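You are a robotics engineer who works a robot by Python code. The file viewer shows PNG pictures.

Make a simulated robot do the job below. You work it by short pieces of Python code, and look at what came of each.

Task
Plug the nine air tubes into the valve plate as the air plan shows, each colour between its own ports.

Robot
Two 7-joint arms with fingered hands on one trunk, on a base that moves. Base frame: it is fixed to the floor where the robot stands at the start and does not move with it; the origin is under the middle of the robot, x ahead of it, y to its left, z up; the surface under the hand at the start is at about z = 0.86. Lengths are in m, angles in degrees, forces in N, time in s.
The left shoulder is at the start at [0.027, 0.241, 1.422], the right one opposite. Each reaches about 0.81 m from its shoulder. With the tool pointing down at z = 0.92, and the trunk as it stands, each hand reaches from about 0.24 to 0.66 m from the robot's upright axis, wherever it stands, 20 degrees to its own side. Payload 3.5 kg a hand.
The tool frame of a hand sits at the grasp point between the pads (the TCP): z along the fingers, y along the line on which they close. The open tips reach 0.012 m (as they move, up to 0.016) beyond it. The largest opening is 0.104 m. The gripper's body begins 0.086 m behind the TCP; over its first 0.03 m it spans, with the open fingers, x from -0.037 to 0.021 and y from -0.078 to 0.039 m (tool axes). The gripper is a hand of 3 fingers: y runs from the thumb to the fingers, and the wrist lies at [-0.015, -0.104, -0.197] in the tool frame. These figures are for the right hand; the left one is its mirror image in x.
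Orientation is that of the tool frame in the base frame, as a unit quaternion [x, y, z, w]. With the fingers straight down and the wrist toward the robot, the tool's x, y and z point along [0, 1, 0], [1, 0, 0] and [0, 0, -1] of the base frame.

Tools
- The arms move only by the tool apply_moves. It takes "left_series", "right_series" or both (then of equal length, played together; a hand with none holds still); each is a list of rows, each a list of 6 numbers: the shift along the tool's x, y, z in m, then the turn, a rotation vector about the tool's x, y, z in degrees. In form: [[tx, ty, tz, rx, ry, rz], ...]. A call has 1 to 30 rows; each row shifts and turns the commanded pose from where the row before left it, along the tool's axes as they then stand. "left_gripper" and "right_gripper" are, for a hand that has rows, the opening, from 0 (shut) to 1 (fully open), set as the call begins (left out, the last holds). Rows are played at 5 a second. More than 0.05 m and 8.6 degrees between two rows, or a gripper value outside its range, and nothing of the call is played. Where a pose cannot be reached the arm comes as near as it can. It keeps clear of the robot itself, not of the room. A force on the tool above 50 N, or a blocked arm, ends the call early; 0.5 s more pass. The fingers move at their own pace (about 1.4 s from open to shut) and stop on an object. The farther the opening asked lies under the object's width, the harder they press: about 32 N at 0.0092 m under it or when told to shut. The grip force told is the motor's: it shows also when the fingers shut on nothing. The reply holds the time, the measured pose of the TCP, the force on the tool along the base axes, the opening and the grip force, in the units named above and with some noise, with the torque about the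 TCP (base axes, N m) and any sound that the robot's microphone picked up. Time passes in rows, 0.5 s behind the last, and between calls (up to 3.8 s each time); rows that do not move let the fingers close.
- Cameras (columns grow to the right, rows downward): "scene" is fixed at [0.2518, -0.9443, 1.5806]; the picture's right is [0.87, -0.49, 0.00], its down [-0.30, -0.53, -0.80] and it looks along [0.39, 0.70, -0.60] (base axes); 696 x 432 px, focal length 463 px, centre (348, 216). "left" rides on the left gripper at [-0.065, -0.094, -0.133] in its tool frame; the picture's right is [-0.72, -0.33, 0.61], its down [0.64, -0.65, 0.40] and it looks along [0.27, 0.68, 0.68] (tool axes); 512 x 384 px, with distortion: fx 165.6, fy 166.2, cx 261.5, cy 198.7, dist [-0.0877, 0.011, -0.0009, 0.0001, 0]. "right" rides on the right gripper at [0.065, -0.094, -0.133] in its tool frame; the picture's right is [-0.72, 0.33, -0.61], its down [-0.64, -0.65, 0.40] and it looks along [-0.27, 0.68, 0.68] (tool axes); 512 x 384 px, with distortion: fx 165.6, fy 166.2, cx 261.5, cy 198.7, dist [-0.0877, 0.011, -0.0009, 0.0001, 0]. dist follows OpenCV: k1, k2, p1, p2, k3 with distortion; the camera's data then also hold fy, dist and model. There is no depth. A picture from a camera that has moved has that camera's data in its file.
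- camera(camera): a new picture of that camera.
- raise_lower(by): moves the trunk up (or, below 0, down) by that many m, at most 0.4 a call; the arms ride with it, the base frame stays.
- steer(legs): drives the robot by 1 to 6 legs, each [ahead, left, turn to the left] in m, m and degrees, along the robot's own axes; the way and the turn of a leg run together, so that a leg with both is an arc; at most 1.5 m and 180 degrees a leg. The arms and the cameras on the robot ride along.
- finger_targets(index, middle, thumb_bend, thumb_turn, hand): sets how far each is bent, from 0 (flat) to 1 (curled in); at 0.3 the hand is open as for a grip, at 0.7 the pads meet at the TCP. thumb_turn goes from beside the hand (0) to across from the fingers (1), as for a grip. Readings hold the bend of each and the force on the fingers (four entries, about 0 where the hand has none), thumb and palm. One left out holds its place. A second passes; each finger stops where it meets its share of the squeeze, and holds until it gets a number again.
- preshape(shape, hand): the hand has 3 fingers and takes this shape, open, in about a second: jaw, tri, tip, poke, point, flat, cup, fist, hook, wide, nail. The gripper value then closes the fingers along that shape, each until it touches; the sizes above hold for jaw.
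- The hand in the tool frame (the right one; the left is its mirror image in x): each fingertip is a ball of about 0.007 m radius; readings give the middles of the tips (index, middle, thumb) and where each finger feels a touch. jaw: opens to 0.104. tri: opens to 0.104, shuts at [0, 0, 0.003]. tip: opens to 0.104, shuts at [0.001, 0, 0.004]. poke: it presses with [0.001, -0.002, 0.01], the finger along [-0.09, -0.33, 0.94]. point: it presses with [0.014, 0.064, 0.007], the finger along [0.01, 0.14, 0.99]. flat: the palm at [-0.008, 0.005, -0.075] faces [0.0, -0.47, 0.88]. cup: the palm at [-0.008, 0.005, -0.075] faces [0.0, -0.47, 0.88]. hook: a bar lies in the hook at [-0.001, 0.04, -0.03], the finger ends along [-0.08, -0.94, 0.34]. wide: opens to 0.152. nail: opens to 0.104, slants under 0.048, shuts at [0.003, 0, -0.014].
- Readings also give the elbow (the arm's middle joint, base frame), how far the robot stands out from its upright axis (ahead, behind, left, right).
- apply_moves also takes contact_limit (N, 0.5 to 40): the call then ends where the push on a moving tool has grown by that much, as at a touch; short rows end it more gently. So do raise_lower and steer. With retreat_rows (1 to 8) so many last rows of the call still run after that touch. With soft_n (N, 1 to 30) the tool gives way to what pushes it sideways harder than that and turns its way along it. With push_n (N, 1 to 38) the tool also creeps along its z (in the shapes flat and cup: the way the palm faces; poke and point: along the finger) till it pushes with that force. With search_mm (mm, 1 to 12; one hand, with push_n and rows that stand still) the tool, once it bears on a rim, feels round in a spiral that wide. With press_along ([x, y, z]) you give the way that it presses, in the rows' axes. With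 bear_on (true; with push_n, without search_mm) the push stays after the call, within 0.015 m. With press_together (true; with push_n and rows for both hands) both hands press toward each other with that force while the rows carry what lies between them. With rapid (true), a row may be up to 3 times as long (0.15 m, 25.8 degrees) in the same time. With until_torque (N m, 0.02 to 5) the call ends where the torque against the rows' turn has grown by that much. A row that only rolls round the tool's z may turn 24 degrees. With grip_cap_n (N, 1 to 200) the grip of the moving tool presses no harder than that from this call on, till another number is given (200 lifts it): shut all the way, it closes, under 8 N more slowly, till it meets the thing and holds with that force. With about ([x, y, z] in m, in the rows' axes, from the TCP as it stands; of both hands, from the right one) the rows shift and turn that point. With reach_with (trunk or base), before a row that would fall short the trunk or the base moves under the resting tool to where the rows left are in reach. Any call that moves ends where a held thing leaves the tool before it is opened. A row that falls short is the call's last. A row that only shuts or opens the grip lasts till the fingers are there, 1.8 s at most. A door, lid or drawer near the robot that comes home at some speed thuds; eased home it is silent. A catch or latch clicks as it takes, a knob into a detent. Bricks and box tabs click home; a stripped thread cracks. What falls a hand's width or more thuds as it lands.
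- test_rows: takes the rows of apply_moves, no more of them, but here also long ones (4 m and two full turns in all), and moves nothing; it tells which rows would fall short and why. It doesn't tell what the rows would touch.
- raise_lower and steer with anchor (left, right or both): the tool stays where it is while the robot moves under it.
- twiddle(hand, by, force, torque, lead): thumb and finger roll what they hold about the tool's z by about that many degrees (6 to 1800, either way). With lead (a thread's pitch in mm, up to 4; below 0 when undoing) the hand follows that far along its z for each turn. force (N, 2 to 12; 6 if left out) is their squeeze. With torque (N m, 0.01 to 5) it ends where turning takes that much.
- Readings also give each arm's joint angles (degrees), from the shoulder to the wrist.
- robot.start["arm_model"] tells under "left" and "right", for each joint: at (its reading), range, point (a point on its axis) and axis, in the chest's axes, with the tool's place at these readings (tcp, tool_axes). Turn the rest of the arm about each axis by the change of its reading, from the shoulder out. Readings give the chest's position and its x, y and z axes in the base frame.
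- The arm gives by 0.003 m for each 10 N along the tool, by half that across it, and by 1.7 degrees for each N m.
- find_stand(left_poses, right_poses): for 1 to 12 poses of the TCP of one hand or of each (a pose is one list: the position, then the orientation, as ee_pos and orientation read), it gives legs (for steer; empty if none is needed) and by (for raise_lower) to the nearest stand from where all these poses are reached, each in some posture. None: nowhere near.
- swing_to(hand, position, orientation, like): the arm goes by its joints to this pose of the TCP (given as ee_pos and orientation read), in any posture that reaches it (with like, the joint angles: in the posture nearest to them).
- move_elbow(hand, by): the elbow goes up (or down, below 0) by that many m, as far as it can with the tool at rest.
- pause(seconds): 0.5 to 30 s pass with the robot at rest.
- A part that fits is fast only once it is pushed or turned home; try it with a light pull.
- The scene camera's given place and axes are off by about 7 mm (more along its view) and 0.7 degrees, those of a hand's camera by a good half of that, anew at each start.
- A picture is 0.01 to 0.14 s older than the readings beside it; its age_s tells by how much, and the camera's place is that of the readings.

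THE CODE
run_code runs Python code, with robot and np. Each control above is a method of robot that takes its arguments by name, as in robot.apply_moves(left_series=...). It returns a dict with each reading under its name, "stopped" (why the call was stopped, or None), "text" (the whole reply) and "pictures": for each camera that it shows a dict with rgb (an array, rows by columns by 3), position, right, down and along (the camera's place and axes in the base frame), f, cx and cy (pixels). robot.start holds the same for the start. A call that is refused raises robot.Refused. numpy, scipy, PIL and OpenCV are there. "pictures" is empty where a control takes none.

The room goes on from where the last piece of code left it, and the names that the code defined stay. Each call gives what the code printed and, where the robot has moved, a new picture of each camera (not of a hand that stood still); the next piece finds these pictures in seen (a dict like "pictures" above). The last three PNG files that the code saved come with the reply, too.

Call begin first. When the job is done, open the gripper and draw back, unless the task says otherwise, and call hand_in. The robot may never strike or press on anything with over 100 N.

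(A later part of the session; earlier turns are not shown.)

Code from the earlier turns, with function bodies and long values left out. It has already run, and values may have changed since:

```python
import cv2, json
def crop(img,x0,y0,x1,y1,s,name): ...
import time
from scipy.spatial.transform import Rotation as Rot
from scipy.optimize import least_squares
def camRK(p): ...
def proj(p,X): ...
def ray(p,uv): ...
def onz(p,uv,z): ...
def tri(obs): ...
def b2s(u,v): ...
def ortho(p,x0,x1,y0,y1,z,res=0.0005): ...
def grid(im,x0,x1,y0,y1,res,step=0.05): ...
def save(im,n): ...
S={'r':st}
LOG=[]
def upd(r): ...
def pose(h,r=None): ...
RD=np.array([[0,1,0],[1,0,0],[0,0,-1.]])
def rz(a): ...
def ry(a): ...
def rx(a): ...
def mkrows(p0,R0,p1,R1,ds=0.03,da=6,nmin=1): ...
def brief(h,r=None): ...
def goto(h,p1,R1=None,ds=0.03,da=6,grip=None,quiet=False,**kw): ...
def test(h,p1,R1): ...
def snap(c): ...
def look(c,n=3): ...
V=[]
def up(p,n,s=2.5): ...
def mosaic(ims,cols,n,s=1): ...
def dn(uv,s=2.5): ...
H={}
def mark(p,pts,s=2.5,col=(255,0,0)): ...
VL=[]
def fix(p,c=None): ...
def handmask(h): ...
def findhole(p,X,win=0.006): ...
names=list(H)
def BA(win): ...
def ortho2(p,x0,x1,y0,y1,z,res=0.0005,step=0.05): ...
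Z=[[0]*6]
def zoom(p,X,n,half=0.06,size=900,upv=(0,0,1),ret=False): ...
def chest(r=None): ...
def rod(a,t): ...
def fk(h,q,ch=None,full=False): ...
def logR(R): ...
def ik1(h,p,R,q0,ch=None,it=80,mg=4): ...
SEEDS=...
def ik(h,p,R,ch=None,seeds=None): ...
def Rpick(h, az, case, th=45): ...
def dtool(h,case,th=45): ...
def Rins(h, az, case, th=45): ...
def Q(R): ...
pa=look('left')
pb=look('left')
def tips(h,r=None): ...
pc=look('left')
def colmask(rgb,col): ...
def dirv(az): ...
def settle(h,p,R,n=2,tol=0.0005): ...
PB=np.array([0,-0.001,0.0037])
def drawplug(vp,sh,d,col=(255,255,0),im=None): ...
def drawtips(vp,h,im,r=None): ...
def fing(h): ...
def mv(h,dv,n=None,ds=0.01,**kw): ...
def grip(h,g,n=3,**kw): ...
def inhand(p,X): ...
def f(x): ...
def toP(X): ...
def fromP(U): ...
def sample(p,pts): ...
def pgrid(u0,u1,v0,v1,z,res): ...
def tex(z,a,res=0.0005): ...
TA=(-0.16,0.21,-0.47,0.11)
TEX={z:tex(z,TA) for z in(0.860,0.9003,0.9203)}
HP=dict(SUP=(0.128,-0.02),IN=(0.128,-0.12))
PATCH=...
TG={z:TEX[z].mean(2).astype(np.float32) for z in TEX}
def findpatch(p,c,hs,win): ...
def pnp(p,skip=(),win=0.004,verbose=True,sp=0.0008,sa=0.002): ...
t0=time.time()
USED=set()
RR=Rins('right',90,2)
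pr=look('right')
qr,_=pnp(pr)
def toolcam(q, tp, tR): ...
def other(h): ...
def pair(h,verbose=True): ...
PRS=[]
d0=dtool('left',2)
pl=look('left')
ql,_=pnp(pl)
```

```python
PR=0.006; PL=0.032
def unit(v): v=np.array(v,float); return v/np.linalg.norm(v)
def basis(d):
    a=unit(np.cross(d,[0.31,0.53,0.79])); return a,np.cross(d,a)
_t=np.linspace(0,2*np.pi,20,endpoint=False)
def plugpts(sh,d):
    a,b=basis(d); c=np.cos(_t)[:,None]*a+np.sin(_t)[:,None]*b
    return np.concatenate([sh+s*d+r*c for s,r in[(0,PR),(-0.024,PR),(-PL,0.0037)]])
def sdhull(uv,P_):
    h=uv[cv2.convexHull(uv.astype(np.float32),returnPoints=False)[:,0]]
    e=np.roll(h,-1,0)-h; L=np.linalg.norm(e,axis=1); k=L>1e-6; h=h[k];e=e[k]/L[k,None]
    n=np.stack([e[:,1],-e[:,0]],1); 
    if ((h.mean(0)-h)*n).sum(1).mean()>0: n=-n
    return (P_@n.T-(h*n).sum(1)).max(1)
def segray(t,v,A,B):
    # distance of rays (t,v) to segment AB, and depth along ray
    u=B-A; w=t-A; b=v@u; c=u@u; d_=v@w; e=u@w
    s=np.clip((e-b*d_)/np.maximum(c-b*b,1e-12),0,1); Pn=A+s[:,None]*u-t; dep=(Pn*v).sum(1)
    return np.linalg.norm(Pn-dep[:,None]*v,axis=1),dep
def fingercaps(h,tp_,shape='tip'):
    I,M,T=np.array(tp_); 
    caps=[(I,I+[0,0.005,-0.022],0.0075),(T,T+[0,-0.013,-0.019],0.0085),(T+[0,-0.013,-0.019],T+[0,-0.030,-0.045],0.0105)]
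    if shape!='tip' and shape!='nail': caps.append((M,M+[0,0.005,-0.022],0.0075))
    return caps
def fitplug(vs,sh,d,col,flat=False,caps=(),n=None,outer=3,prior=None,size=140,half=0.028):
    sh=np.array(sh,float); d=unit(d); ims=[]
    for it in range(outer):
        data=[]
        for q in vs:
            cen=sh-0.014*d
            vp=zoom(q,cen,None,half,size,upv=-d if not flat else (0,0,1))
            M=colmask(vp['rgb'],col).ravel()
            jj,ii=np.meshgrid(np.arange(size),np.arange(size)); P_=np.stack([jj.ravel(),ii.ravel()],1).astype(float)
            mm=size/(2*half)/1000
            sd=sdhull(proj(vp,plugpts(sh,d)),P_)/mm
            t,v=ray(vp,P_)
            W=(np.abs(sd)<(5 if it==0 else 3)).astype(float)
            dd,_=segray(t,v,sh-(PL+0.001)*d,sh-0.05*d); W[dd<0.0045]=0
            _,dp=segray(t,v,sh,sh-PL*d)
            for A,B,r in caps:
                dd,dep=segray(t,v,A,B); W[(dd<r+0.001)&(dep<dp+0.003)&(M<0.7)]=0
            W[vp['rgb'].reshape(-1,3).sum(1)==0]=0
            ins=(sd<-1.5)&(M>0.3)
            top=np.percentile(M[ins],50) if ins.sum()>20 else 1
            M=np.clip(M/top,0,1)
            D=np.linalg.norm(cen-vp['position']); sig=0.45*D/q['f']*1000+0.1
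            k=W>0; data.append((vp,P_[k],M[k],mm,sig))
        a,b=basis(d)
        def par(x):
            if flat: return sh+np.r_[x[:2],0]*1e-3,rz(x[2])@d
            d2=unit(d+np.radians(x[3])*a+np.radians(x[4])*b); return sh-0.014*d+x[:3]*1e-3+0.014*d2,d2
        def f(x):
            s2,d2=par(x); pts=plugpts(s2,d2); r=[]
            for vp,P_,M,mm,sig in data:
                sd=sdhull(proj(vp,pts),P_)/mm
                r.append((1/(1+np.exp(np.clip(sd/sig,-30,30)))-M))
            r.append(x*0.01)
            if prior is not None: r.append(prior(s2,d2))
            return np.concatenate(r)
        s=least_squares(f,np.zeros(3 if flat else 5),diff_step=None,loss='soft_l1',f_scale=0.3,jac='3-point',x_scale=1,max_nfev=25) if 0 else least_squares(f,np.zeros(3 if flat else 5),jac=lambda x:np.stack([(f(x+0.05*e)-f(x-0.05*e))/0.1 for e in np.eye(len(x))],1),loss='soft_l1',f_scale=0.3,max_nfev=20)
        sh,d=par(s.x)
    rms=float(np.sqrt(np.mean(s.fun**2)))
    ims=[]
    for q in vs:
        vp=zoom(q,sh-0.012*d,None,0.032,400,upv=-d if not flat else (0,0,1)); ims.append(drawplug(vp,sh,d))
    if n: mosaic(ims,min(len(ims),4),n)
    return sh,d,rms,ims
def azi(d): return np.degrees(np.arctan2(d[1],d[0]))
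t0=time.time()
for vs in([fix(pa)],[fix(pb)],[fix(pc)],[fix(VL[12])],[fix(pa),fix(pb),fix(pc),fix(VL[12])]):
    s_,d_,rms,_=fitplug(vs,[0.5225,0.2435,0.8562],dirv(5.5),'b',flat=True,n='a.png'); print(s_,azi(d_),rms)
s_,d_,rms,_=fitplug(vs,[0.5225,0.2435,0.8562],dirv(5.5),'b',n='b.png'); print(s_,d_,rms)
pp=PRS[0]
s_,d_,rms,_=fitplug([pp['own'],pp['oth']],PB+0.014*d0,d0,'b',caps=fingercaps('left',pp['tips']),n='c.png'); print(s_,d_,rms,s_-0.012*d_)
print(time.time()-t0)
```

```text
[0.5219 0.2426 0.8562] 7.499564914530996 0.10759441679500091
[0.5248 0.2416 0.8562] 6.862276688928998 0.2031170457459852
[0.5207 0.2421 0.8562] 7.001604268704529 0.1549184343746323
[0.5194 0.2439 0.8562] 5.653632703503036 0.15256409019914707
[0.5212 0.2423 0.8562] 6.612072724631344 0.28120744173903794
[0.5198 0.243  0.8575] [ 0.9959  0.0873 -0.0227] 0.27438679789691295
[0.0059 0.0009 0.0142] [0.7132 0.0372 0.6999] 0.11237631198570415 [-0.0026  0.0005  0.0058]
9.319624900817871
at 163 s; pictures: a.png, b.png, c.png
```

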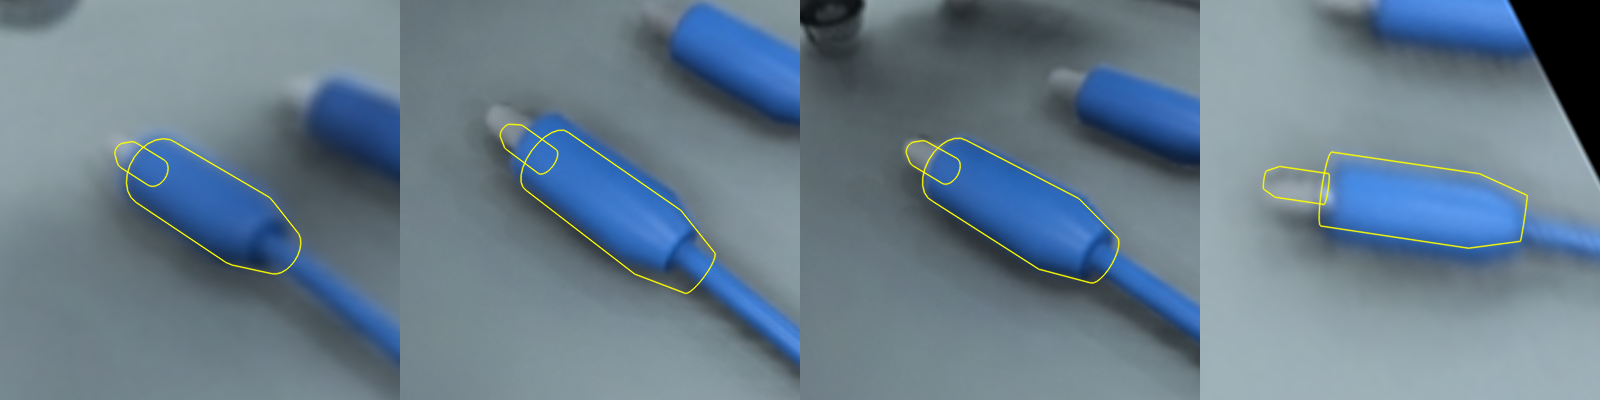

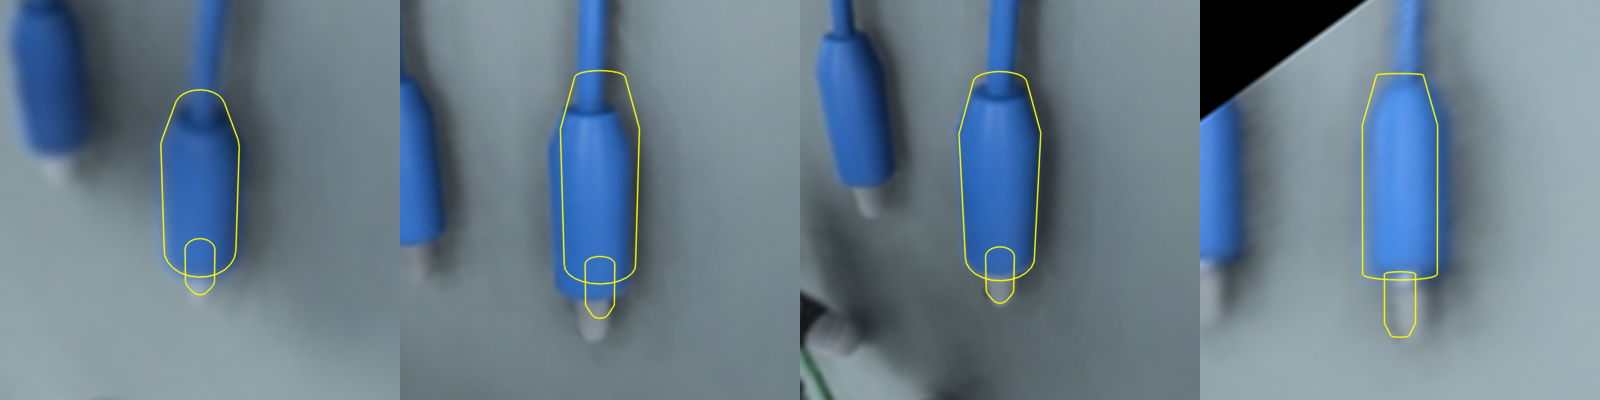

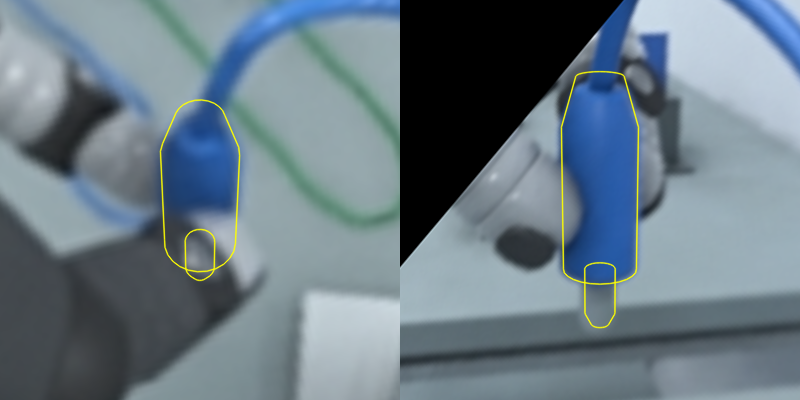

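```python
PL=0.030; PZ=0.8562
R1=Rpick('left',30,2)
goto('left',[0.53,0.39,0.95],R1)
goto('left',[0.53,0.39,0.905],R1); upd(robot.pause(seconds=0.5))
p=look('left'); q=fix(p)
sA,dA,rms,i1=fitplug([q],[0.533,0.395,PZ],dirv(30),'g',flat=True); print(sA,azi(dA),rms)
sB,dB,rms,i2=fitplug([q],[0.553,0.36,PZ],dirv(30),'g',flat=True); print(sB,azi(dB),rms)
mosaic(i1+i2,2,'a.png')
```

```text
goto left p=[0.5296 0.3915 0.9512] F=[0.0, 1.0, -0.3] w=0.0297 g=0.0 q=[47.7, 80.2, -59.0, 112.1, 47.6, -25.0, -24.3] stop=None err 2.0mm 0.3deg
goto left p=[0.5297 0.3874 0.902 ] F=[-0.4, 0.3, 0.1] w=0.0297 g=0.2 q=[40.6, 76.0, -58.3, 107.8, 35.4, -20.4, -17.0] stop=None err 4.0mm 0.4deg
[0.5408 0.3931 0.8562] 29.942209176519114 0.0945925075462373
[0.5608 0.3576 0.8562] 29.40151692453692 0.0645862560003007
at 168 s; pictures: scene, left, a.png
```

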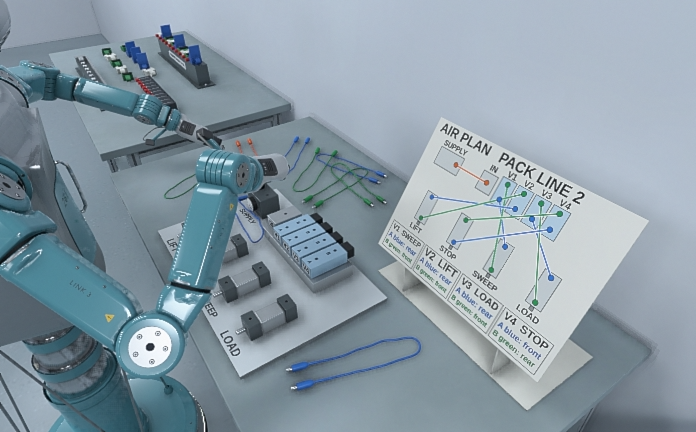

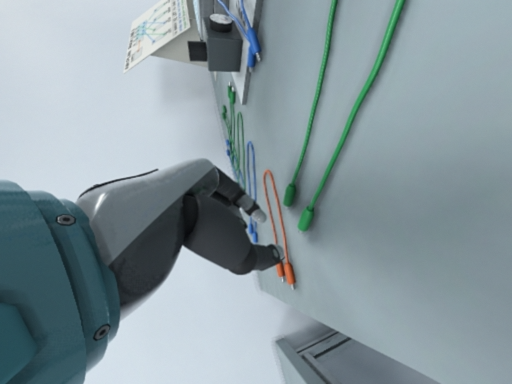

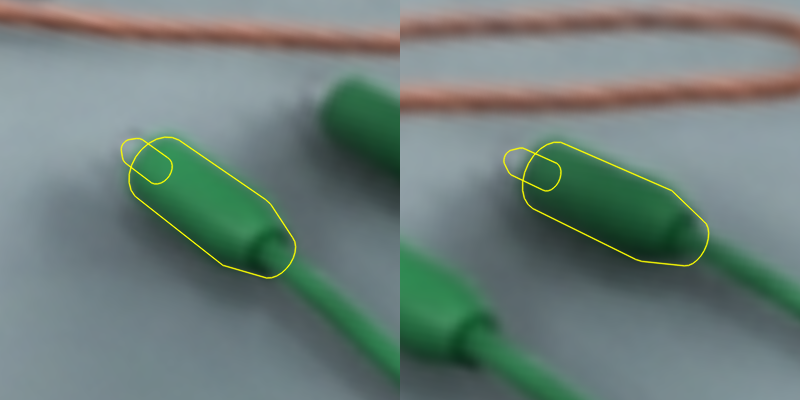

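```python
def drawplug(vp,sh,d,col=(255,255,0),im=None):
    im=vp['rgb'].copy() if im is None else im
    d=unit(d); a,b=basis(d); c=np.cos(_t)[:,None]*a+np.sin(_t)[:,None]*b
    for prof in([(0,PR),(-0.024,PR),(-PL,0.0037)],[(0,0.0025),(0.008,0.0025),(0.010,0.0015)]):
        pts=np.concatenate([sh+s*d+r*c for s,r in prof]); uv=proj(vp,pts)
        hull=cv2.convexHull((uv*16).astype(np.int32)); cv2.polylines(im,[hull],True,col,1,cv2.LINE_AA,4)
    return im
class Stop(Exception): pass
def goto(h,p1,R1=None,ds=0.03,da=6,grip=None,quiet=True,tail=3,hard=True,**kw):
    p0,R0=pose(h); p1=np.array(p1,float)
    if R1 is None: R1=R0
    rows=mkrows(p0,R0,p1,R1,ds,da)+Z*tail
    for i in range(0,len(rows),30):
        a={h+'_series':rows[i:i+30]}
        if grip is not None and i==0: a[h+'_gripper']=grip
        r=upd(robot.apply_moves(**a,**kw))
        if r['stopped']: break
    p,R=pose(h)
    e=np.linalg.norm(p-p1); ea=np.degrees(Rot.from_matrix(R.T@R1).magnitude())
    if not quiet or r['stopped'] or e>0.004 or ea>2: print('goto',brief(h),'err %.1fmm %.1fdeg'%(e*1e3,ea))
    if hard and (r['stopped'] or e>0.012 or ea>5): raise Stop(r['stopped'] or 'short')
    return r
def owncam(h,p=None):
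    p=p or look(h); tp,tR=pose(h)
    # camera pose in the tool frame is fixed: use the mean mount
    q=fix(p); o=dict(q); o['position']=MOUNT[h][0]; o['right'],o['down'],o['along']=MOUNT[h][1].T
    return o
MOUNT={}
for h,vs in(('left',VL),('right',V)):
    ts=[];Rs=[]
    for p in vs:
        tp,tR=pose(h,p['state']); R_,t_,_,_=camRK(fix(p)); ts.append(tR.T@(t_-tp)); Rs.append(tR.T@R_)
    MOUNT[h]=(np.mean(ts,0),Rot.from_matrix(np.array(Rs)).mean().as_matrix()); print(h,MOUNT[h][0],np.std(ts,0))
az=azi(dA); R1=Rpick('left',az,2)
pg=np.r_[sA[:2],0.858]-0.014*dirv(az)-R1@PB
goto('left',pg+[0,0,0.02],R1,grip=0.24)
goto('left',pg+[0,0,0.003],R1,ds=0.008)
settle('left',pg+[0,0,0.003],R1)
r=mv('left',[0,0,-0.008],ds=0.001,contact_limit=3); print(brief('left'),fing('left'))
r=grip('left',0.0,8,grip_cap_n=5); print(brief('left'),fing('left'))
r=mv('left',[0,0,0.012],ds=0.004); print(brief('left'),fing('left'))
ims=[]
for i in range(6):
    ims.append(zoom(owncam('left'),PB,None,0.025,300,upv=-d0)['rgb'])
    r=upd(robot.pause(seconds=10)); print(r['time'],r['stopped'],r['left_finger_force'],fing('left'))
    if r['stopped']: break
mosaic(ims,6,'a.png')
```

```text
left [-0.0619 -0.0904 -0.1311] [0.0006 0.001  0.0012]
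right [ 0.0642 -0.0934 -0.1262] [0.0007 0.0009 0.0008]
goto left p=[0.5268 0.3882 0.8811] F=[0.1, 0.3, -0.2] w=0.0233 g=0.0 q=[40.1, 74.3, -60.7, 105.9, 29.6, -19.0, -12.6] stop=None err 4.3mm 0.3deg
left p=[0.5272 0.3836 0.861 ] F=[-0.9, 0.7, 1.6] w=0.0252 g=0.0 q=[36.1, 71.7, -58.6, 103.4, 24.2, -17.5, -9.8] stop=stopped in row 7 (left hand): the force on the tool changed by as much as was asked; the commanded pose now lies on the row's line, as far along as the tool got tips=[0.0001, 0.019, 0.0037],[0.0007, -0.0211, 0.0032] ff=[0.0, 0.0, 0.1, 0.0, 1.7, 0.0] touch=[None, None, [-0.0032, -0.0242, 0.012]] w=0.0252 F=[-0.9, 0.7, 1.6] T=[0.05, -0.02, 0.0]
left p=[0.5275 0.3826 0.8602] F=[-0.6, -1.0, 2.6] w=0.0062 g=5.0 q=[36.0, 71.8, -58.5, 103.4, 24.1, -17.4, -9.7] stop=None tips=[-0.0009, 0.0108, 0.0054],[-0.0001, -0.0132, 0.0028] ff=[7.1, 0.0, 0.0, 0.0, 4.9, 0.1] touch=[[-0.0026, 0.0071, 0.0065], None, [-0.0009, -0.0077, 0.0038]] w=0.0062 F=[-0.6, -1.0, 2.6] T=[-0.01, -0.04, -0.01]
left p=[0.5269 0.3827 0.8719] F=[-0.2, -0.8, -0.6] w=0.0051 g=2.9 q=[37.6, 73.0, -59.1, 105.0, 26.2, -18.4, -10.5] stop=None tips=[-0.0009, 0.0108, 0.0054],[-0.0006, -0.0141, 0.0031] ff=[3.1, 0.0, 0.0, 0.0, 2.7, 0.0] touch=[[-0.0012, 0.0055, 0.0046], None, [-0.0023, -0.0081, 0.0052]] w=0.0051 F=[-0.2, -0.8, -0.6] T=[0.01, -0.03, 0.02]
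187.0 None 2.8 tips=[-0.0009, 0.0108, 0.0054],[-0.001, -0.0134, 0.0035] ff=[3.4, 0.1, 0.0, 0.0, 3.1, 0.1] touch=[[-0.0016, 0.0048, 0.0037], None, [-0.0018, -0.0074, 0.0036]] w=0.0069 F=[0.3, -0.4, 0.5] T=[-0.04, -0.05, 0.02]
197.0 None 3.1 tips=[-0.0012, 0.0107, 0.0037],[0.0002, -0.0137, 0.0033] ff=[3.4, 0.0, 0.1, 0.0, 3.1, 0.0] touch=[[-0.0007, 0.005, 0.0048], None, [-0.0006, -0.0078, 0.0048]] w=0.0067 F=[0.3, 0.1, -0.1] T=[-0.01, 0.0, 0.02]
207.0 None 2.8 tips=[-0.0012, 0.0107, 0.0037],[0.0002, -0.0135, 0.003] ff=[3.9, 0.0, 0.1, 0.1, 3.5, 0.0] touch=[[-0.0013, 0.0054, 0.0056], None, [-0.0016, -0.0078, 0.0038]] w=0.0077 F=[0.7, 0.5, -0.2] T=[0.03, -0.02, 0.02]
217.0 None 2.6 tips=[-0.0012, 0.0107, 0.0037],[0.0002, -0.0135, 0.003] ff=[3.9, 0.0, 0.1, 0.0, 3.5, 0.0] touch=[[-0.0009, 0.0052, 0.005], None, [-0.0015, -0.0085, 0.0043]] w=0.0077 F=[0.1, 0.1, -0.4] T=[0.0, 0.01, 0.02]
227.0 None 3.3 tips=[-0.0012, 0.0107, 0.0037],[0.0002, -0.0135, 0.003] ff=[3.9, 0.0, 0.0, 0.0, 3.4, 0.0] touch=[[-0.0003, 0.0042, 0.0054], None, [-0.0023, -0.0088, 0.0044]] w=0.0077 F=[-1.1, 0.6, -0.1] T=[0.01, 0.02, -0.01]
237.0 None 3.4 tips=[-0.0012, 0.0107, 0.0037],[0.0002, -0.0135, 0.003] ff=[3.9, 0.1, 0.0, 0.0, 3.5, 0.0] touch=[[-0.001, 0.0048, 0.0045], None, [-0.0022, -0.0079, 0.0037]] w=0.0077 F=[-0.3, -0.3, 0.3] T=[-0.01, 0.01, 0.0]
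at 237 s; pictures: scene, left, a.png
```

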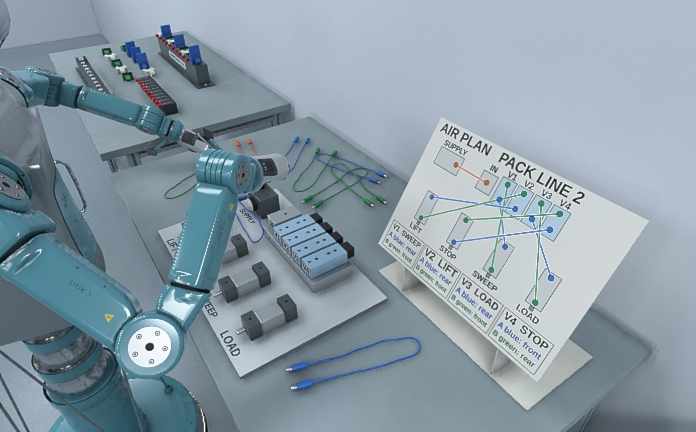

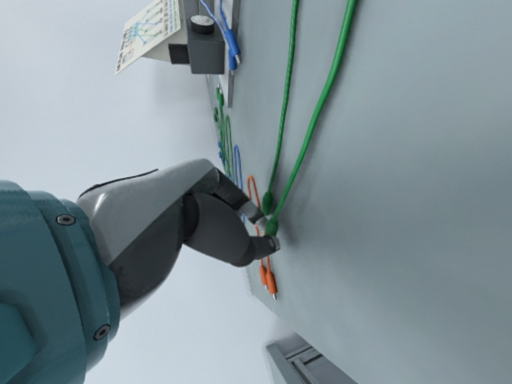

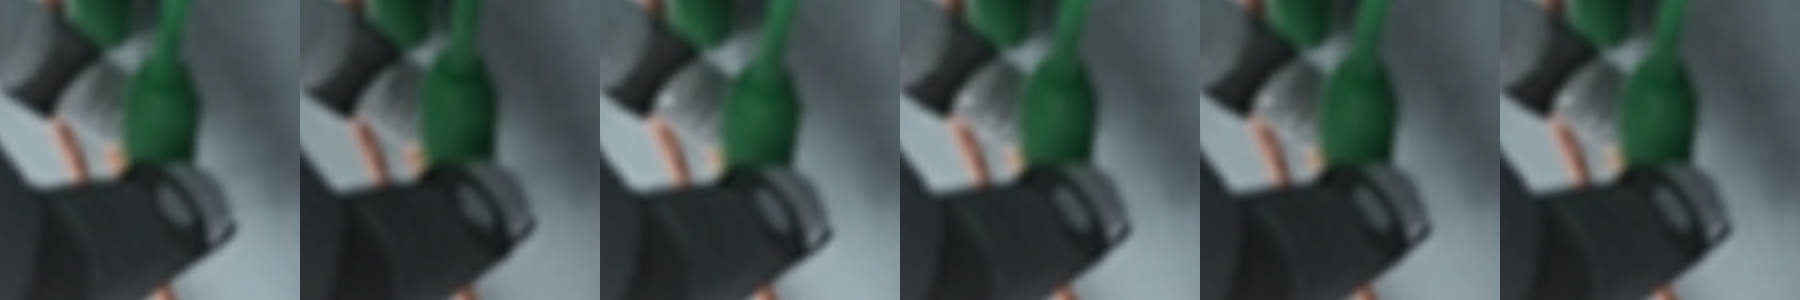

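```python
for i in range(5):
    r=upd(robot.pause(seconds=1)); p=look('right',1); tp,tR=pose('right'); qq,_=pnp(p,verbose=False)
    print(tp,p['position'],tR.T@(p['position']-tp),qq['position'])
ims=[]
for cap in[7,10]:
    r=grip('left',0.0,4,grip_cap_n=cap)
    for i in range(3):
        ims.append(zoom(owncam('left'),PB,None,0.025,300,upv=-d0)['rgb'])
        r=upd(robot.pause(seconds=10)); print(r['time'],r['stopped'],r['left_finger_force'],fing('left'))
        if r['stopped']: break
    if r['stopped']: break
mosaic(ims,6,'a.png')
```

```text
[ 0.4984 -0.1508  1.08  ] [ 0.4037 -0.1949  1.2201] [ 0.0677 -0.0945 -0.1305] [ 0.4042 -0.1912  1.213 ]
[ 0.4984 -0.1508  1.08  ] [ 0.4037 -0.1949  1.2201] [ 0.0677 -0.0945 -0.1305] [ 0.4042 -0.1912  1.213 ]
[ 0.4984 -0.1508  1.08  ] [ 0.4037 -0.1949  1.2201] [ 0.0677 -0.0945 -0.1305] [ 0.4042 -0.1911  1.2131]
[ 0.4984 -0.1508  1.0801] [ 0.4037 -0.1949  1.2201] [ 0.0677 -0.0945 -0.1304] [ 0.4042 -0.1912  1.213 ]
[ 0.4984 -0.1508  1.08  ] [ 0.4037 -0.1949  1.2201] [ 0.0677 -0.0945 -0.1305] [ 0.4042 -0.1911  1.213 ]
252.9 None 3.3 tips=[-0.0012, 0.0107, 0.0037],[0.0002, -0.0135, 0.003] ff=[4.0, 0.0, 0.1, 0.1, 3.5, 0.1] touch=[[-0.0011, 0.0052, 0.0052], None, [-0.0026, -0.0074, 0.0047]] w=0.0077 F=[0.2, -0.6, -0.5] T=[0.01, -0.02, -0.01]
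262.9 None 3.1 tips=[-0.0012, 0.0107, 0.0037],[0.0002, -0.0135, 0.003] ff=[3.9, 0.0, 0.1, 0.0, 3.4, 0.0] touch=[[-0.0004, 0.0046, 0.0058], None, [-0.0018, -0.0078, 0.0034]] w=0.0077 F=[-0.1, -0.1, -0.4] T=[-0.01, 0.0, 0.01]
272.9 None 2.7 tips=[-0.0012, 0.0107, 0.0037],[0.0002, -0.0135, 0.003] ff=[3.9, 0.0, 0.1, 0.2, 3.5, 0.0] touch=[[-0.0012, 0.0056, 0.0056], None, [-0.0023, -0.0077, 0.0034]] w=0.0077 F=[1.0, -0.6, -0.4] T=[0.0, 0.02, 0.0]
283.8 None 4.4 tips=[-0.0012, 0.0107, 0.0037],[0.0004, -0.014, 0.0029] ff=[4.6, 0.0, 0.0, 0.0, 4.2, 0.0] touch=[[-0.0015, 0.0048, 0.0049], None, [-0.0021, -0.0076, 0.004]] w=0.0084 F=[0.2, -0.2, 0.1] T=[-0.02, 0.06, 0.01]
293.8 None 4.8 tips=[-0.0012, 0.0107, 0.0037],[0.0004, -0.014, 0.0029] ff=[4.6, 0.1, 0.1, 0.1, 4.2, 0.1] touch=[[-0.0011, 0.0048, 0.0056], None, [-0.0023, -0.0058, 0.0048]] w=0.0084 F=[0.7, -0.3, -0.1] T=[-0.01, 0.0, -0.02]
303.8 None 4.8 tips=[-0.0012, 0.0107, 0.0037],[0.0004, -0.014, 0.0029] ff=[4.6, 0.0, 0.0, 0.0, 4.2, 0.0] touch=[[-0.0013, 0.0041, 0.005], None, [-0.0024, -0.0062, 0.0042]] w=0.0084 F=[0.0, -0.5, -0.4] T=[0.0, 0.0, -0.03]
at 304 s; pictures: scene, a.png
```

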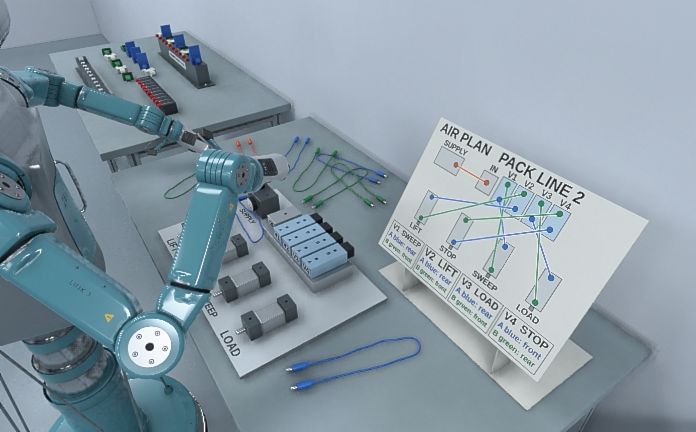

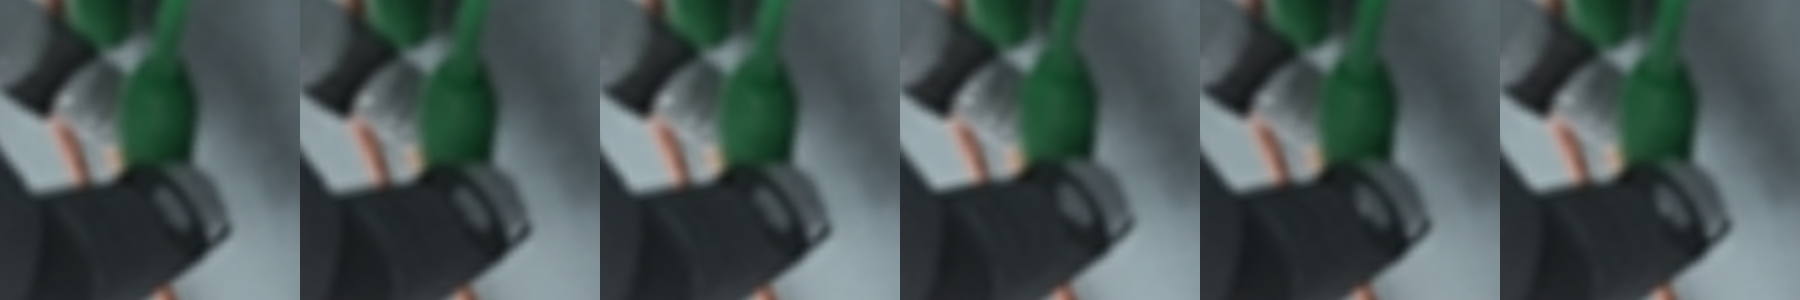

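```python
def chestat(z,x=None,y=None,hd=None):
    zs=[1.0225,1.1225,1.2225,1.3238,1.4225]; xs=[0.115,0.073,0.0408,0.0185,0.0066]; ps=[17,11.3,6.58,3.07,1.07]
    b=S['r']['robot x, y, heading']; x=b[0] if x is None else x; y=b[1] if y is None else y; hd=b[2] if hd is None else hd
    return np.array([x,y,0])+rz(hd)@np.array([np.interp(z,zs,xs),0,z]),rz(hd)@ry(np.interp(z,zs,ps))
def reach(h,p,R,ch=None):
    b=ik(h,p,R,ch,seeds=[S['r'][h+'_joint angles'],SEEDS[0],SEEDS[2]]); return None if b is None else int(b[1])
for z in[1.22,1.30]:
    ch=chestat(z)
    for k in['LIf','V2B']:
        print(z,k,[(az,reach('left',H[k]+[0,0,0.02],Rins('left',az,2),ch)) for az in(-135,-110,-90,-70,-45,-20)])
    print([(az,reach('right',H['LIf']+rz(az)@[0.10,-0.06,0.05],Rpick('right',az,2),ch)) for az in(-40,-20,0,20)])
```

```text
1.22 LIf [(-135, 30), (-110, 14), (-90, 5), (-70, None), (-45, 8), (-20, 11)]
1.22 V2B [(-135, None), (-110, 15), (-90, 18), (-70, 13), (-45, None), (-20, None)]
[(-40, 4), (-20, 6), (0, 15), (20, 27)]
1.3 LIf [(-135, 45), (-110, 29), (-90, 21), (-70, 17), (-45, 22), (-20, 15)]
1.3 V2B [(-135, None), (-110, None), (-90, 10), (-70, 8), (-45, None), (-20, None)]
[(-40, 17), (-20, 19), (0, 28), (20, 40)]
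at 304 s; pictures: none, as the robot has not moved
```

```python
goto('left',pose('left')[0]+[0,0,0.08],ds=0.015)
r=upd(robot.raise_lower(by=0.08,anchor='both')); print(r['stopped'],r['chest position'])
RL=Rins('left',-100,2)
goto('left',[0.42,0.22,0.99],RL,ds=0.02,da=5); print(fing('left'))
goto('left',H['LIf']+[0,0,0.06],RL,ds=0.02); print(fing('left'))
Rv=Rpick('right',10,2); pv=H['LIf']+rz(10)@[0.10,-0.07,0.09]
print(test('right',pv,Rv))
goto('right',[0.48,-0.15,1.05],RD)
goto('right',pv,Rv,quiet=False)
print(S['r']['left_elbow'],S['r']['right_elbow'])
```

```text
None [0.023, 0.0007, 1.3004]
tips=[-0.0012, 0.0107, 0.0037],[0.0004, -0.014, 0.0029] ff=[4.5, 0.0, 0.1, 0.1, 4.1, 0.0] touch=[[-0.0013, 0.0052, 0.0055], None, [-0.0016, -0.0064, 0.0046]] w=0.0084 F=[0.3, 0.6, -0.5] T=[0.0, -0.02, 0.0]
tips=[-0.0012, 0.0107, 0.0037],[0.0004, -0.014, 0.0029] ff=[4.3, 0.0, 0.0, 0.0, 4.0, 0.0] touch=[[-0.0013, 0.0051, 0.005], None, [-0.0014, -0.0069, 0.0043]] w=0.0084 F=[0.0, 0.2, -0.7] T=[0.03, -0.01, -0.02]
every row is in reach
right fingertips at the last pose, as now bent (base frame): [[0.462, -0.014, 0.988], [0.435, -0.035, 1.03], [0.465, -0.04, 0.988]]
goto right p=[ 0.4609 -0.025   0.993 ] F=[1.0, 0.9, -0.7] w=0.0127 g=0.0 q=[60.2, 39.8, -82.7, 115.5, 35.4, -36.0, -27.6] stop=None err 3.2mm 0.2deg
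[0.1371, 0.4356, 1.0864] [0.2555, -0.4134, 1.1672]
at 323 s; pictures: scene, right, left
```

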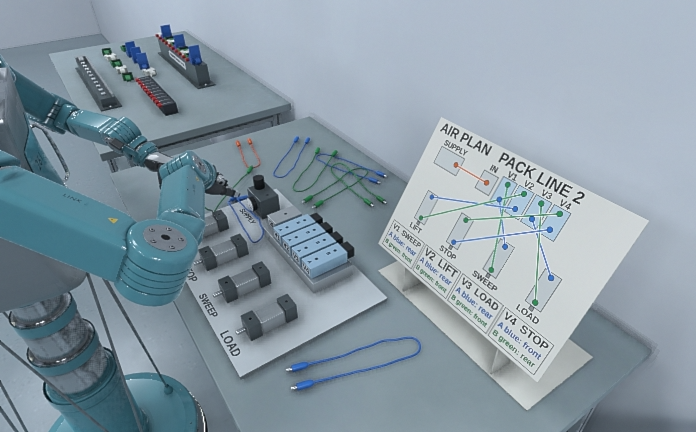

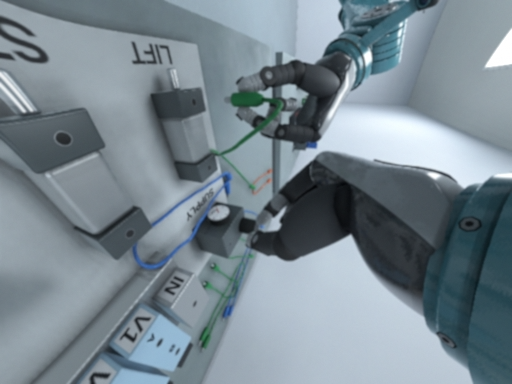

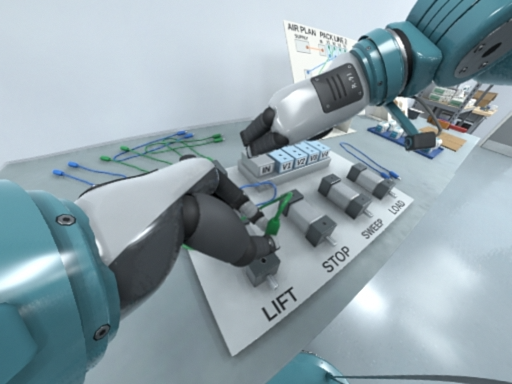

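```python
def toolfrom(q,h):
    R_,t_,_,_=camRK(q); tR=R_@MOUNT[h][1].T; return t_-tR@MOUNT[h][0],tR
INH={}
def measure(h,col,n='a.png',hole=None,init=None,verbose=True,shape='tip'):
    a=look(h); b=look(other(h))
    qa,_=pnp(a,verbose=verbose); qb,_=pnp(b,verbose=verbose)
    tp,tR=toolfrom(qa,h)
    s0,d0_=init if init is not None else INH[h]
    caps=[(tp+tR@A,tp+tR@B,r) for A,B,r in fingercaps(h,S['r'][h+'_fingertips'],shape)]
    sw,dw=tp+tR@s0,tR@d0_
    dpr=dw.copy()
    sh,d,rms,ims=fitplug([qa,qb],sw,dw,col,caps=caps,prior=lambda s,d:(d-dpr)*8)
    INH[h]=(tR.T@(sh-tp),tR.T@d)
    tip=sh+0.010*d
    if verbose: print('plug sh',sh,'d',d,'tilt %.1f'%np.degrees(np.arccos(-d[2])),'rms %.3f'%rms,'inhand',INH[h][0],INH[h][1], ('tip-hole mm',np.round((tip-H[hole])*1e3,2)) if hole else '')
    if hole:
        ims2=[]
        for q in(qa,qb):
            vp=zoom(q,(sh+H[hole])/2,None,0.045,400); im=drawplug(vp,sh,d)
            c=H[hole]+0.003*np.stack([np.cos(_t),np.sin(_t),0*_t],1)
            cv2.polylines(im,[(proj(vp,c)*16).astype(np.int32)],True,(255,0,0),1,cv2.LINE_AA,4); ims2.append(im)
        ims+=ims2
    if n: mosaic(ims,4,n)
    return dict(sh=sh,d=d,tip=tip,tp=tp,tR=tR,qa=qa,qb=qb,rms=rms)
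INH['left']=(PB+0.014*d0+np.array([-0.0014,0,0.0014]),d0)
m=measure('left','g',hole='LIf')
```

```text
pnp left 21/23 res 0.09 tcp shift mm [-0.7  -0.15  1.  ] rot [ 0.05 -0.03  0.03]
pnp right 13/14 res 0.12 tcp shift mm [-0.75  0.8   0.17] rot [0.09 0.05 0.13]
plug sh [0.3493 0.0223 0.9509] d [ 0.0133  0.0286 -0.9995] tilt 1.8 rms 0.161 inhand [ 0.0059 -0.0012  0.0124] [0.7274 0.0118 0.6861] ('tip-hole mm', array([-0.87, -2.29, 40.57]))
at 323 s; pictures: a.png
```

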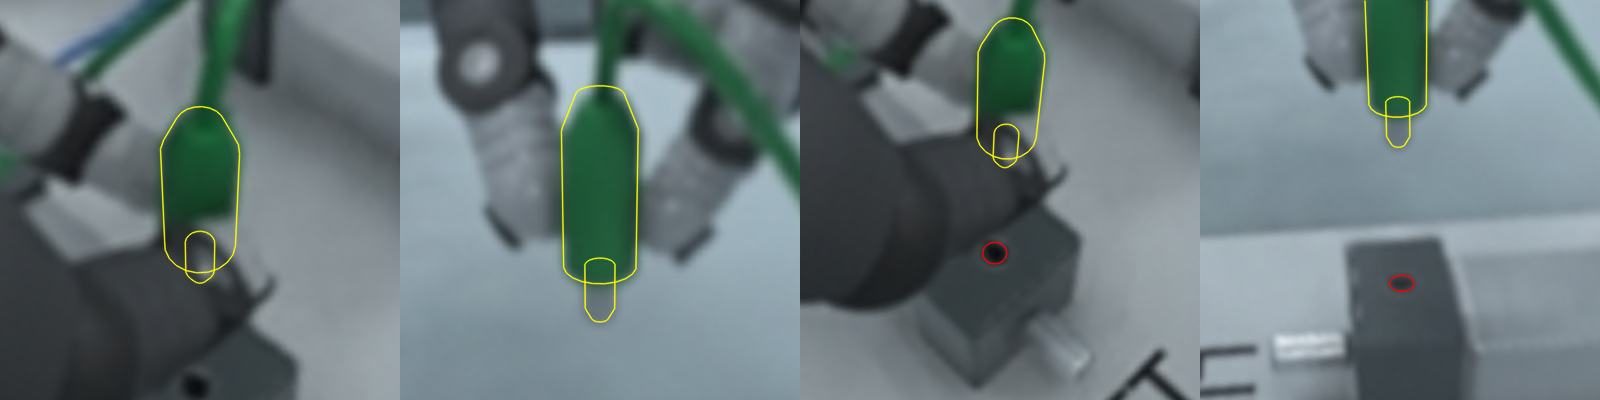

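```python
def relmove(h,tp,tR,p1,R1,ds=0.008,da=3,tail=3,**kw):
    rows=mkrows(tp,tR,p1,R1,ds,da)+Z*tail
    r=upd(robot.apply_moves(**{h+'_series':rows},**kw))
    if r['stopped']: print('STOP',r['stopped'])
    return r
DOWN=np.array([0,0,-1.])
def align(h,m,target,rot=1.0,**kw):
    ax=np.cross(m['d'],DOWN); dR=Rot.from_rotvec(ax*rot).as_matrix()
    p1=target+dR@(m['tp']-m['tip'])
    return relmove(h,m['tp'],m['tR'],p1,dR@m['tR'],**kw)
align('left',m,H['LIf']+[0,0,0.004])
m=measure('left','g',hole='LIf')
```

```text
pnp left 27/27 res 0.11 tcp shift mm [-1.15 -0.63  1.69] rot [0.03 0.07 0.05]
pnp right 12/14 res 0.13 tcp shift mm [-0.81  0.75  0.11] rot [0.08 0.05 0.12]
plug sh [0.3495 0.0246 0.9112] d [-0.0038 -0.0087 -1.    ] tilt 0.5 rms 0.125 inhand [ 0.0065 -0.0012  0.0135] [0.7188 0.005  0.6952] ('tip-hole mm', array([-0.87, -0.35,  0.87]))
at 325 s; pictures: scene, left, a.png
```

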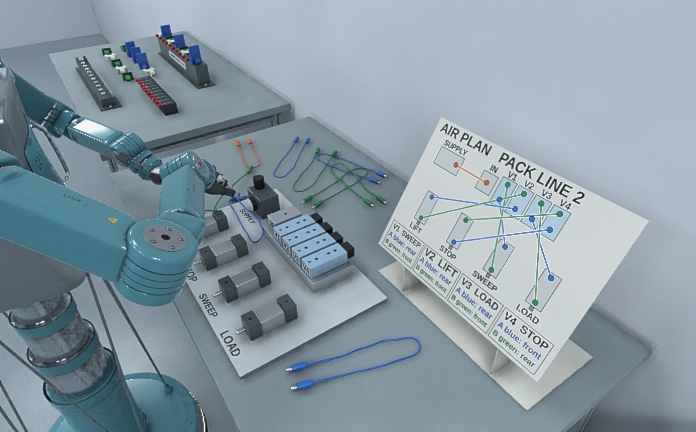

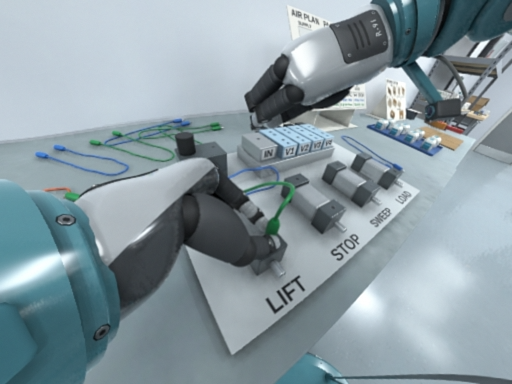

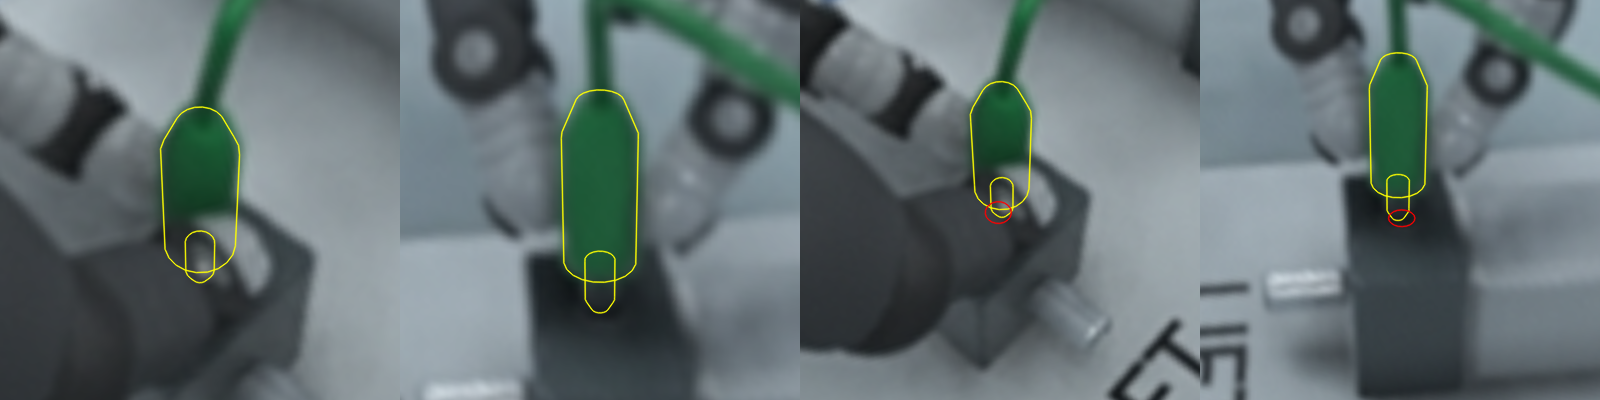

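```python
align('left',m,H['LIf']+[0,0,0.0012],rot=0)
m=measure('left','g',hole='LIf',n=None)
def down(h,m,dz,step=0.001,**kw):
    n=int(np.ceil(abs(dz)/step)); 
    r=upd(robot.apply_moves(**{h+'_series':[list(map(float,np.r_[m['tR'].T@np.array([0,0,-dz/n]),0,0,0]))]*n+Z*2},**kw))
    print('down',r['stopped'],r[h+'_ee_pos'],fing(h),[x for x in r['text'].split('\n') if 'heard' in x]); return r
down('left',m,0.008,contact_limit=3)
m=measure('left','g',hole='LIf')
```

```text
pnp left 27/27 res 0.08 tcp shift mm [-1.07  0.07  0.17] rot [ 0.06 -0.01  0.03]
pnp right 11/14 res 0.13 tcp shift mm [-0.77  0.79  0.1 ] rot [0.07 0.05 0.12]
plug sh [0.3513 0.0249 0.9115] d [ 0.0086 -0.0183 -0.9998] tilt 1.2 rms 0.124 inhand [ 0.0064 -0.0008  0.0136] [0.7129 0.0183 0.7011] ('tip-hole mm', array([ 1.04, -0.16,  1.15]))
down stopped in row 8 (left hand): the force on the tool changed by as much as was asked; the commanded pose now lies on the row's line, as far along as the tool got [0.3533, 0.0293, 0.9196] tips=[-0.0012, 0.0095, 0.0052],[0.0, -0.0124, 0.0032] ff=[7.8, 0.0, 0.1, 0.0, 6.9, 0.0] touch=[[-0.0021, 0.0049, 0.0046], None, [-0.0021, -0.0071, 0.0036]] w=0.0045 F=[0.9, 0.1, 2.6] T=[0.03, -0.01, 0.0] []
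pnp left 26/27 res 0.11 tcp shift mm [-1.34  0.78  0.67] rot [ 0.08  0.09 -0.  ]
pnp right 11/13 res 0.10 tcp shift mm [-0.79  0.83  0.11] rot [0.08 0.04 0.12]
plug sh [0.3501 0.0233 0.9076] d [-0.0247 -0.0819 -0.9963] tilt 4.9 rms 0.100 inhand [ 0.005  -0.0013  0.0148] [ 0.6638 -0.0033  0.7479] ('tip-hole mm', array([-0.49, -2.36, -2.65]))
at 328 s; pictures: scene, left, a.png
```

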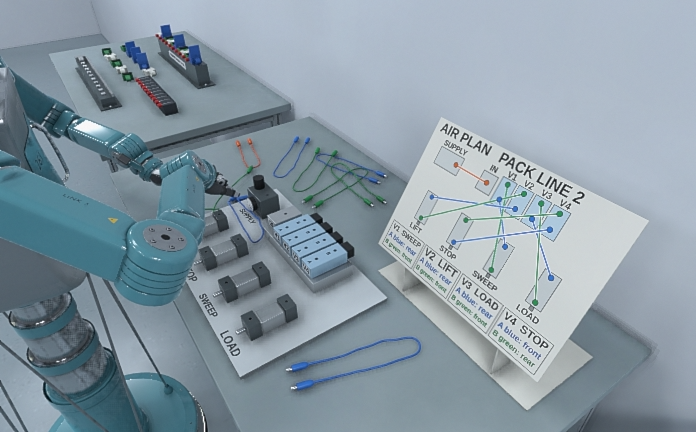

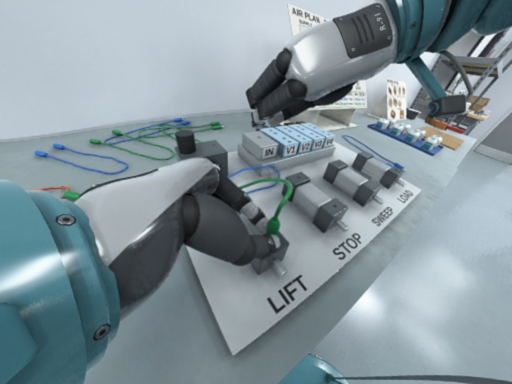

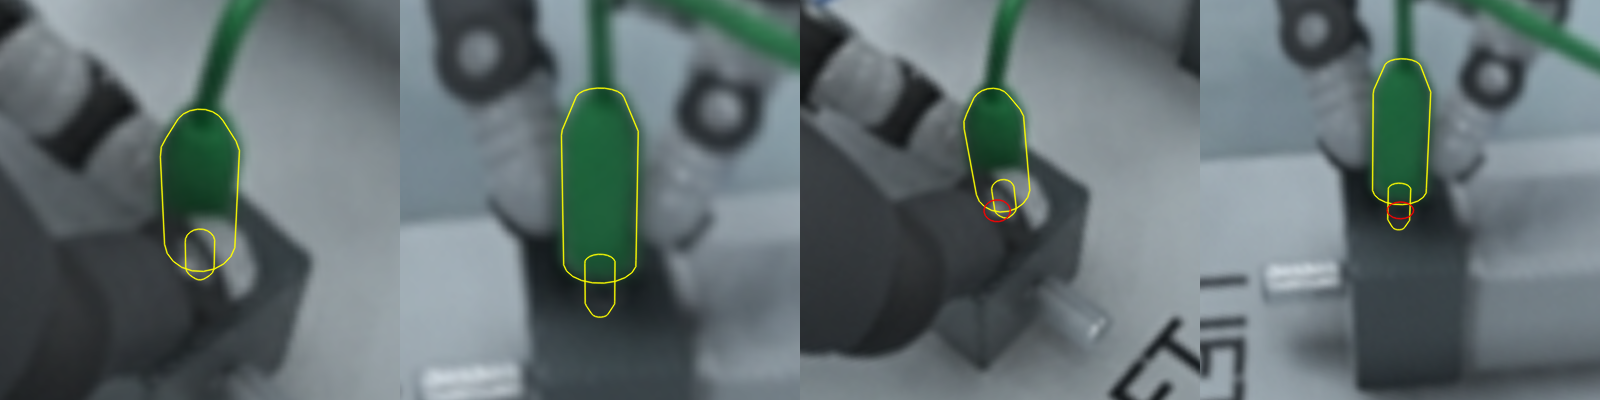

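```python
def enh(im,g=0.6,lo=None):
    f=im.astype(np.float32); a,b=np.percentile(f,1),np.percentile(f,99); return (np.clip((f-a)/(b-a),0,1)**g*255).astype(np.uint8)
b=look('right',10); qb,_=pnp(b)
vp=zoom(qb,H['LIf']+[0,0,0.006],None,0.016,500)
vp2=zoom(PRS[0]['oth'],PB+0.016*d0,None,0.016,500,upv=-d0)
s_,d_,rms,_=fitplug([PRS[0]['own'],PRS[0]['oth']],PB+0.014*d0,d0,'b',caps=fingercaps('left',PRS[0]['tips']))
mosaic([enh(vp['rgb']),enh(vp2['rgb'],1),drawplug(vp2,s_,d_)],3,'a.png')
```

```text
pnp right 11/13 res 0.10 tcp shift mm [-0.79  0.83  0.11] rot [0.07 0.05 0.12]
at 328 s; pictures: a.png
```

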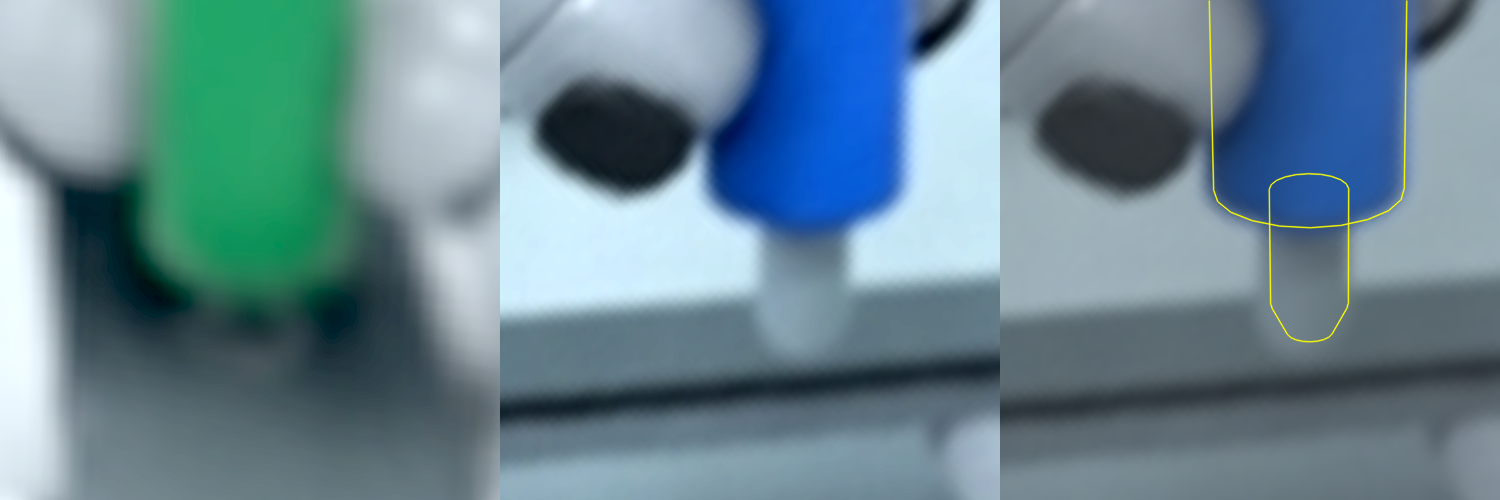

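```python
def drawplug(vp,sh,d,col=(255,255,0),im=None):
    im=vp['rgb'].copy() if im is None else im
    d=unit(d); a,b=basis(d); c=np.cos(_t)[:,None]*a+np.sin(_t)[:,None]*b
    for prof in([(0,PR),(-0.024,PR),(-PL,0.0037)],[(0,0.003),(0.009,0.003),(0.011,0.0017)]):
        pts=np.concatenate([sh+s*d+r*c for s,r in prof]); uv=proj(vp,pts)
        hull=cv2.convexHull((uv*16).astype(np.int32)); cv2.polylines(im,[hull],True,col,1,cv2.LINE_AA,4)
    return im
r=grip('left',0.0,3,grip_cap_n=20); print(r['left_finger_force'],fing('left'))
r=down('left',m,0.008,contact_limit=8)
m=measure('left','g',hole='LIf')
```

```text
9.3 tips=[-0.0021, 0.0094, 0.0044],[0.0, -0.0124, 0.0032] ff=[8.8, 0.0, 0.0, 0.0, 8.6, 0.1] touch=[[-0.0013, 0.005, 0.0057], None, [-0.0021, -0.0075, 0.004]] w=0.0063 F=[0.0, 0.3, 1.0] T=[-0.01, 0.02, -0.02]
down None [0.3521, 0.0295, 0.9155] tips=[-0.0021, 0.0094, 0.0044],[-0.0011, -0.0114, 0.0021] ff=[19.2, 0.0, 0.1, 0.0, 20.8, 0.0] touch=[[-0.0013, 0.0048, 0.0053], None, [-0.0022, -0.0064, 0.0047]] w=0.0059 F=[-0.6, 1.9, 8.1] T=[-0.03, -0.01, 0.02] []
pnp left 25/26 res 0.12 tcp shift mm [-0.68  0.81  1.11] rot [ 0.09  0.03 -0.08]
pnp right 11/13 res 0.08 tcp shift mm [-0.73  0.78  0.1 ] rot [0.07 0.06 0.12]
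plug sh [0.3505 0.0231 0.905 ] d [-0.0534  0.0007 -0.9986] tilt 3.1 rms 0.097 inhand [ 0.0042 -0.0014  0.0133] [ 0.7203 -0.0507  0.6918] ('tip-hole mm', array([-0.39, -1.74, -5.27]))
at 331 s; pictures: scene, left, a.png
```

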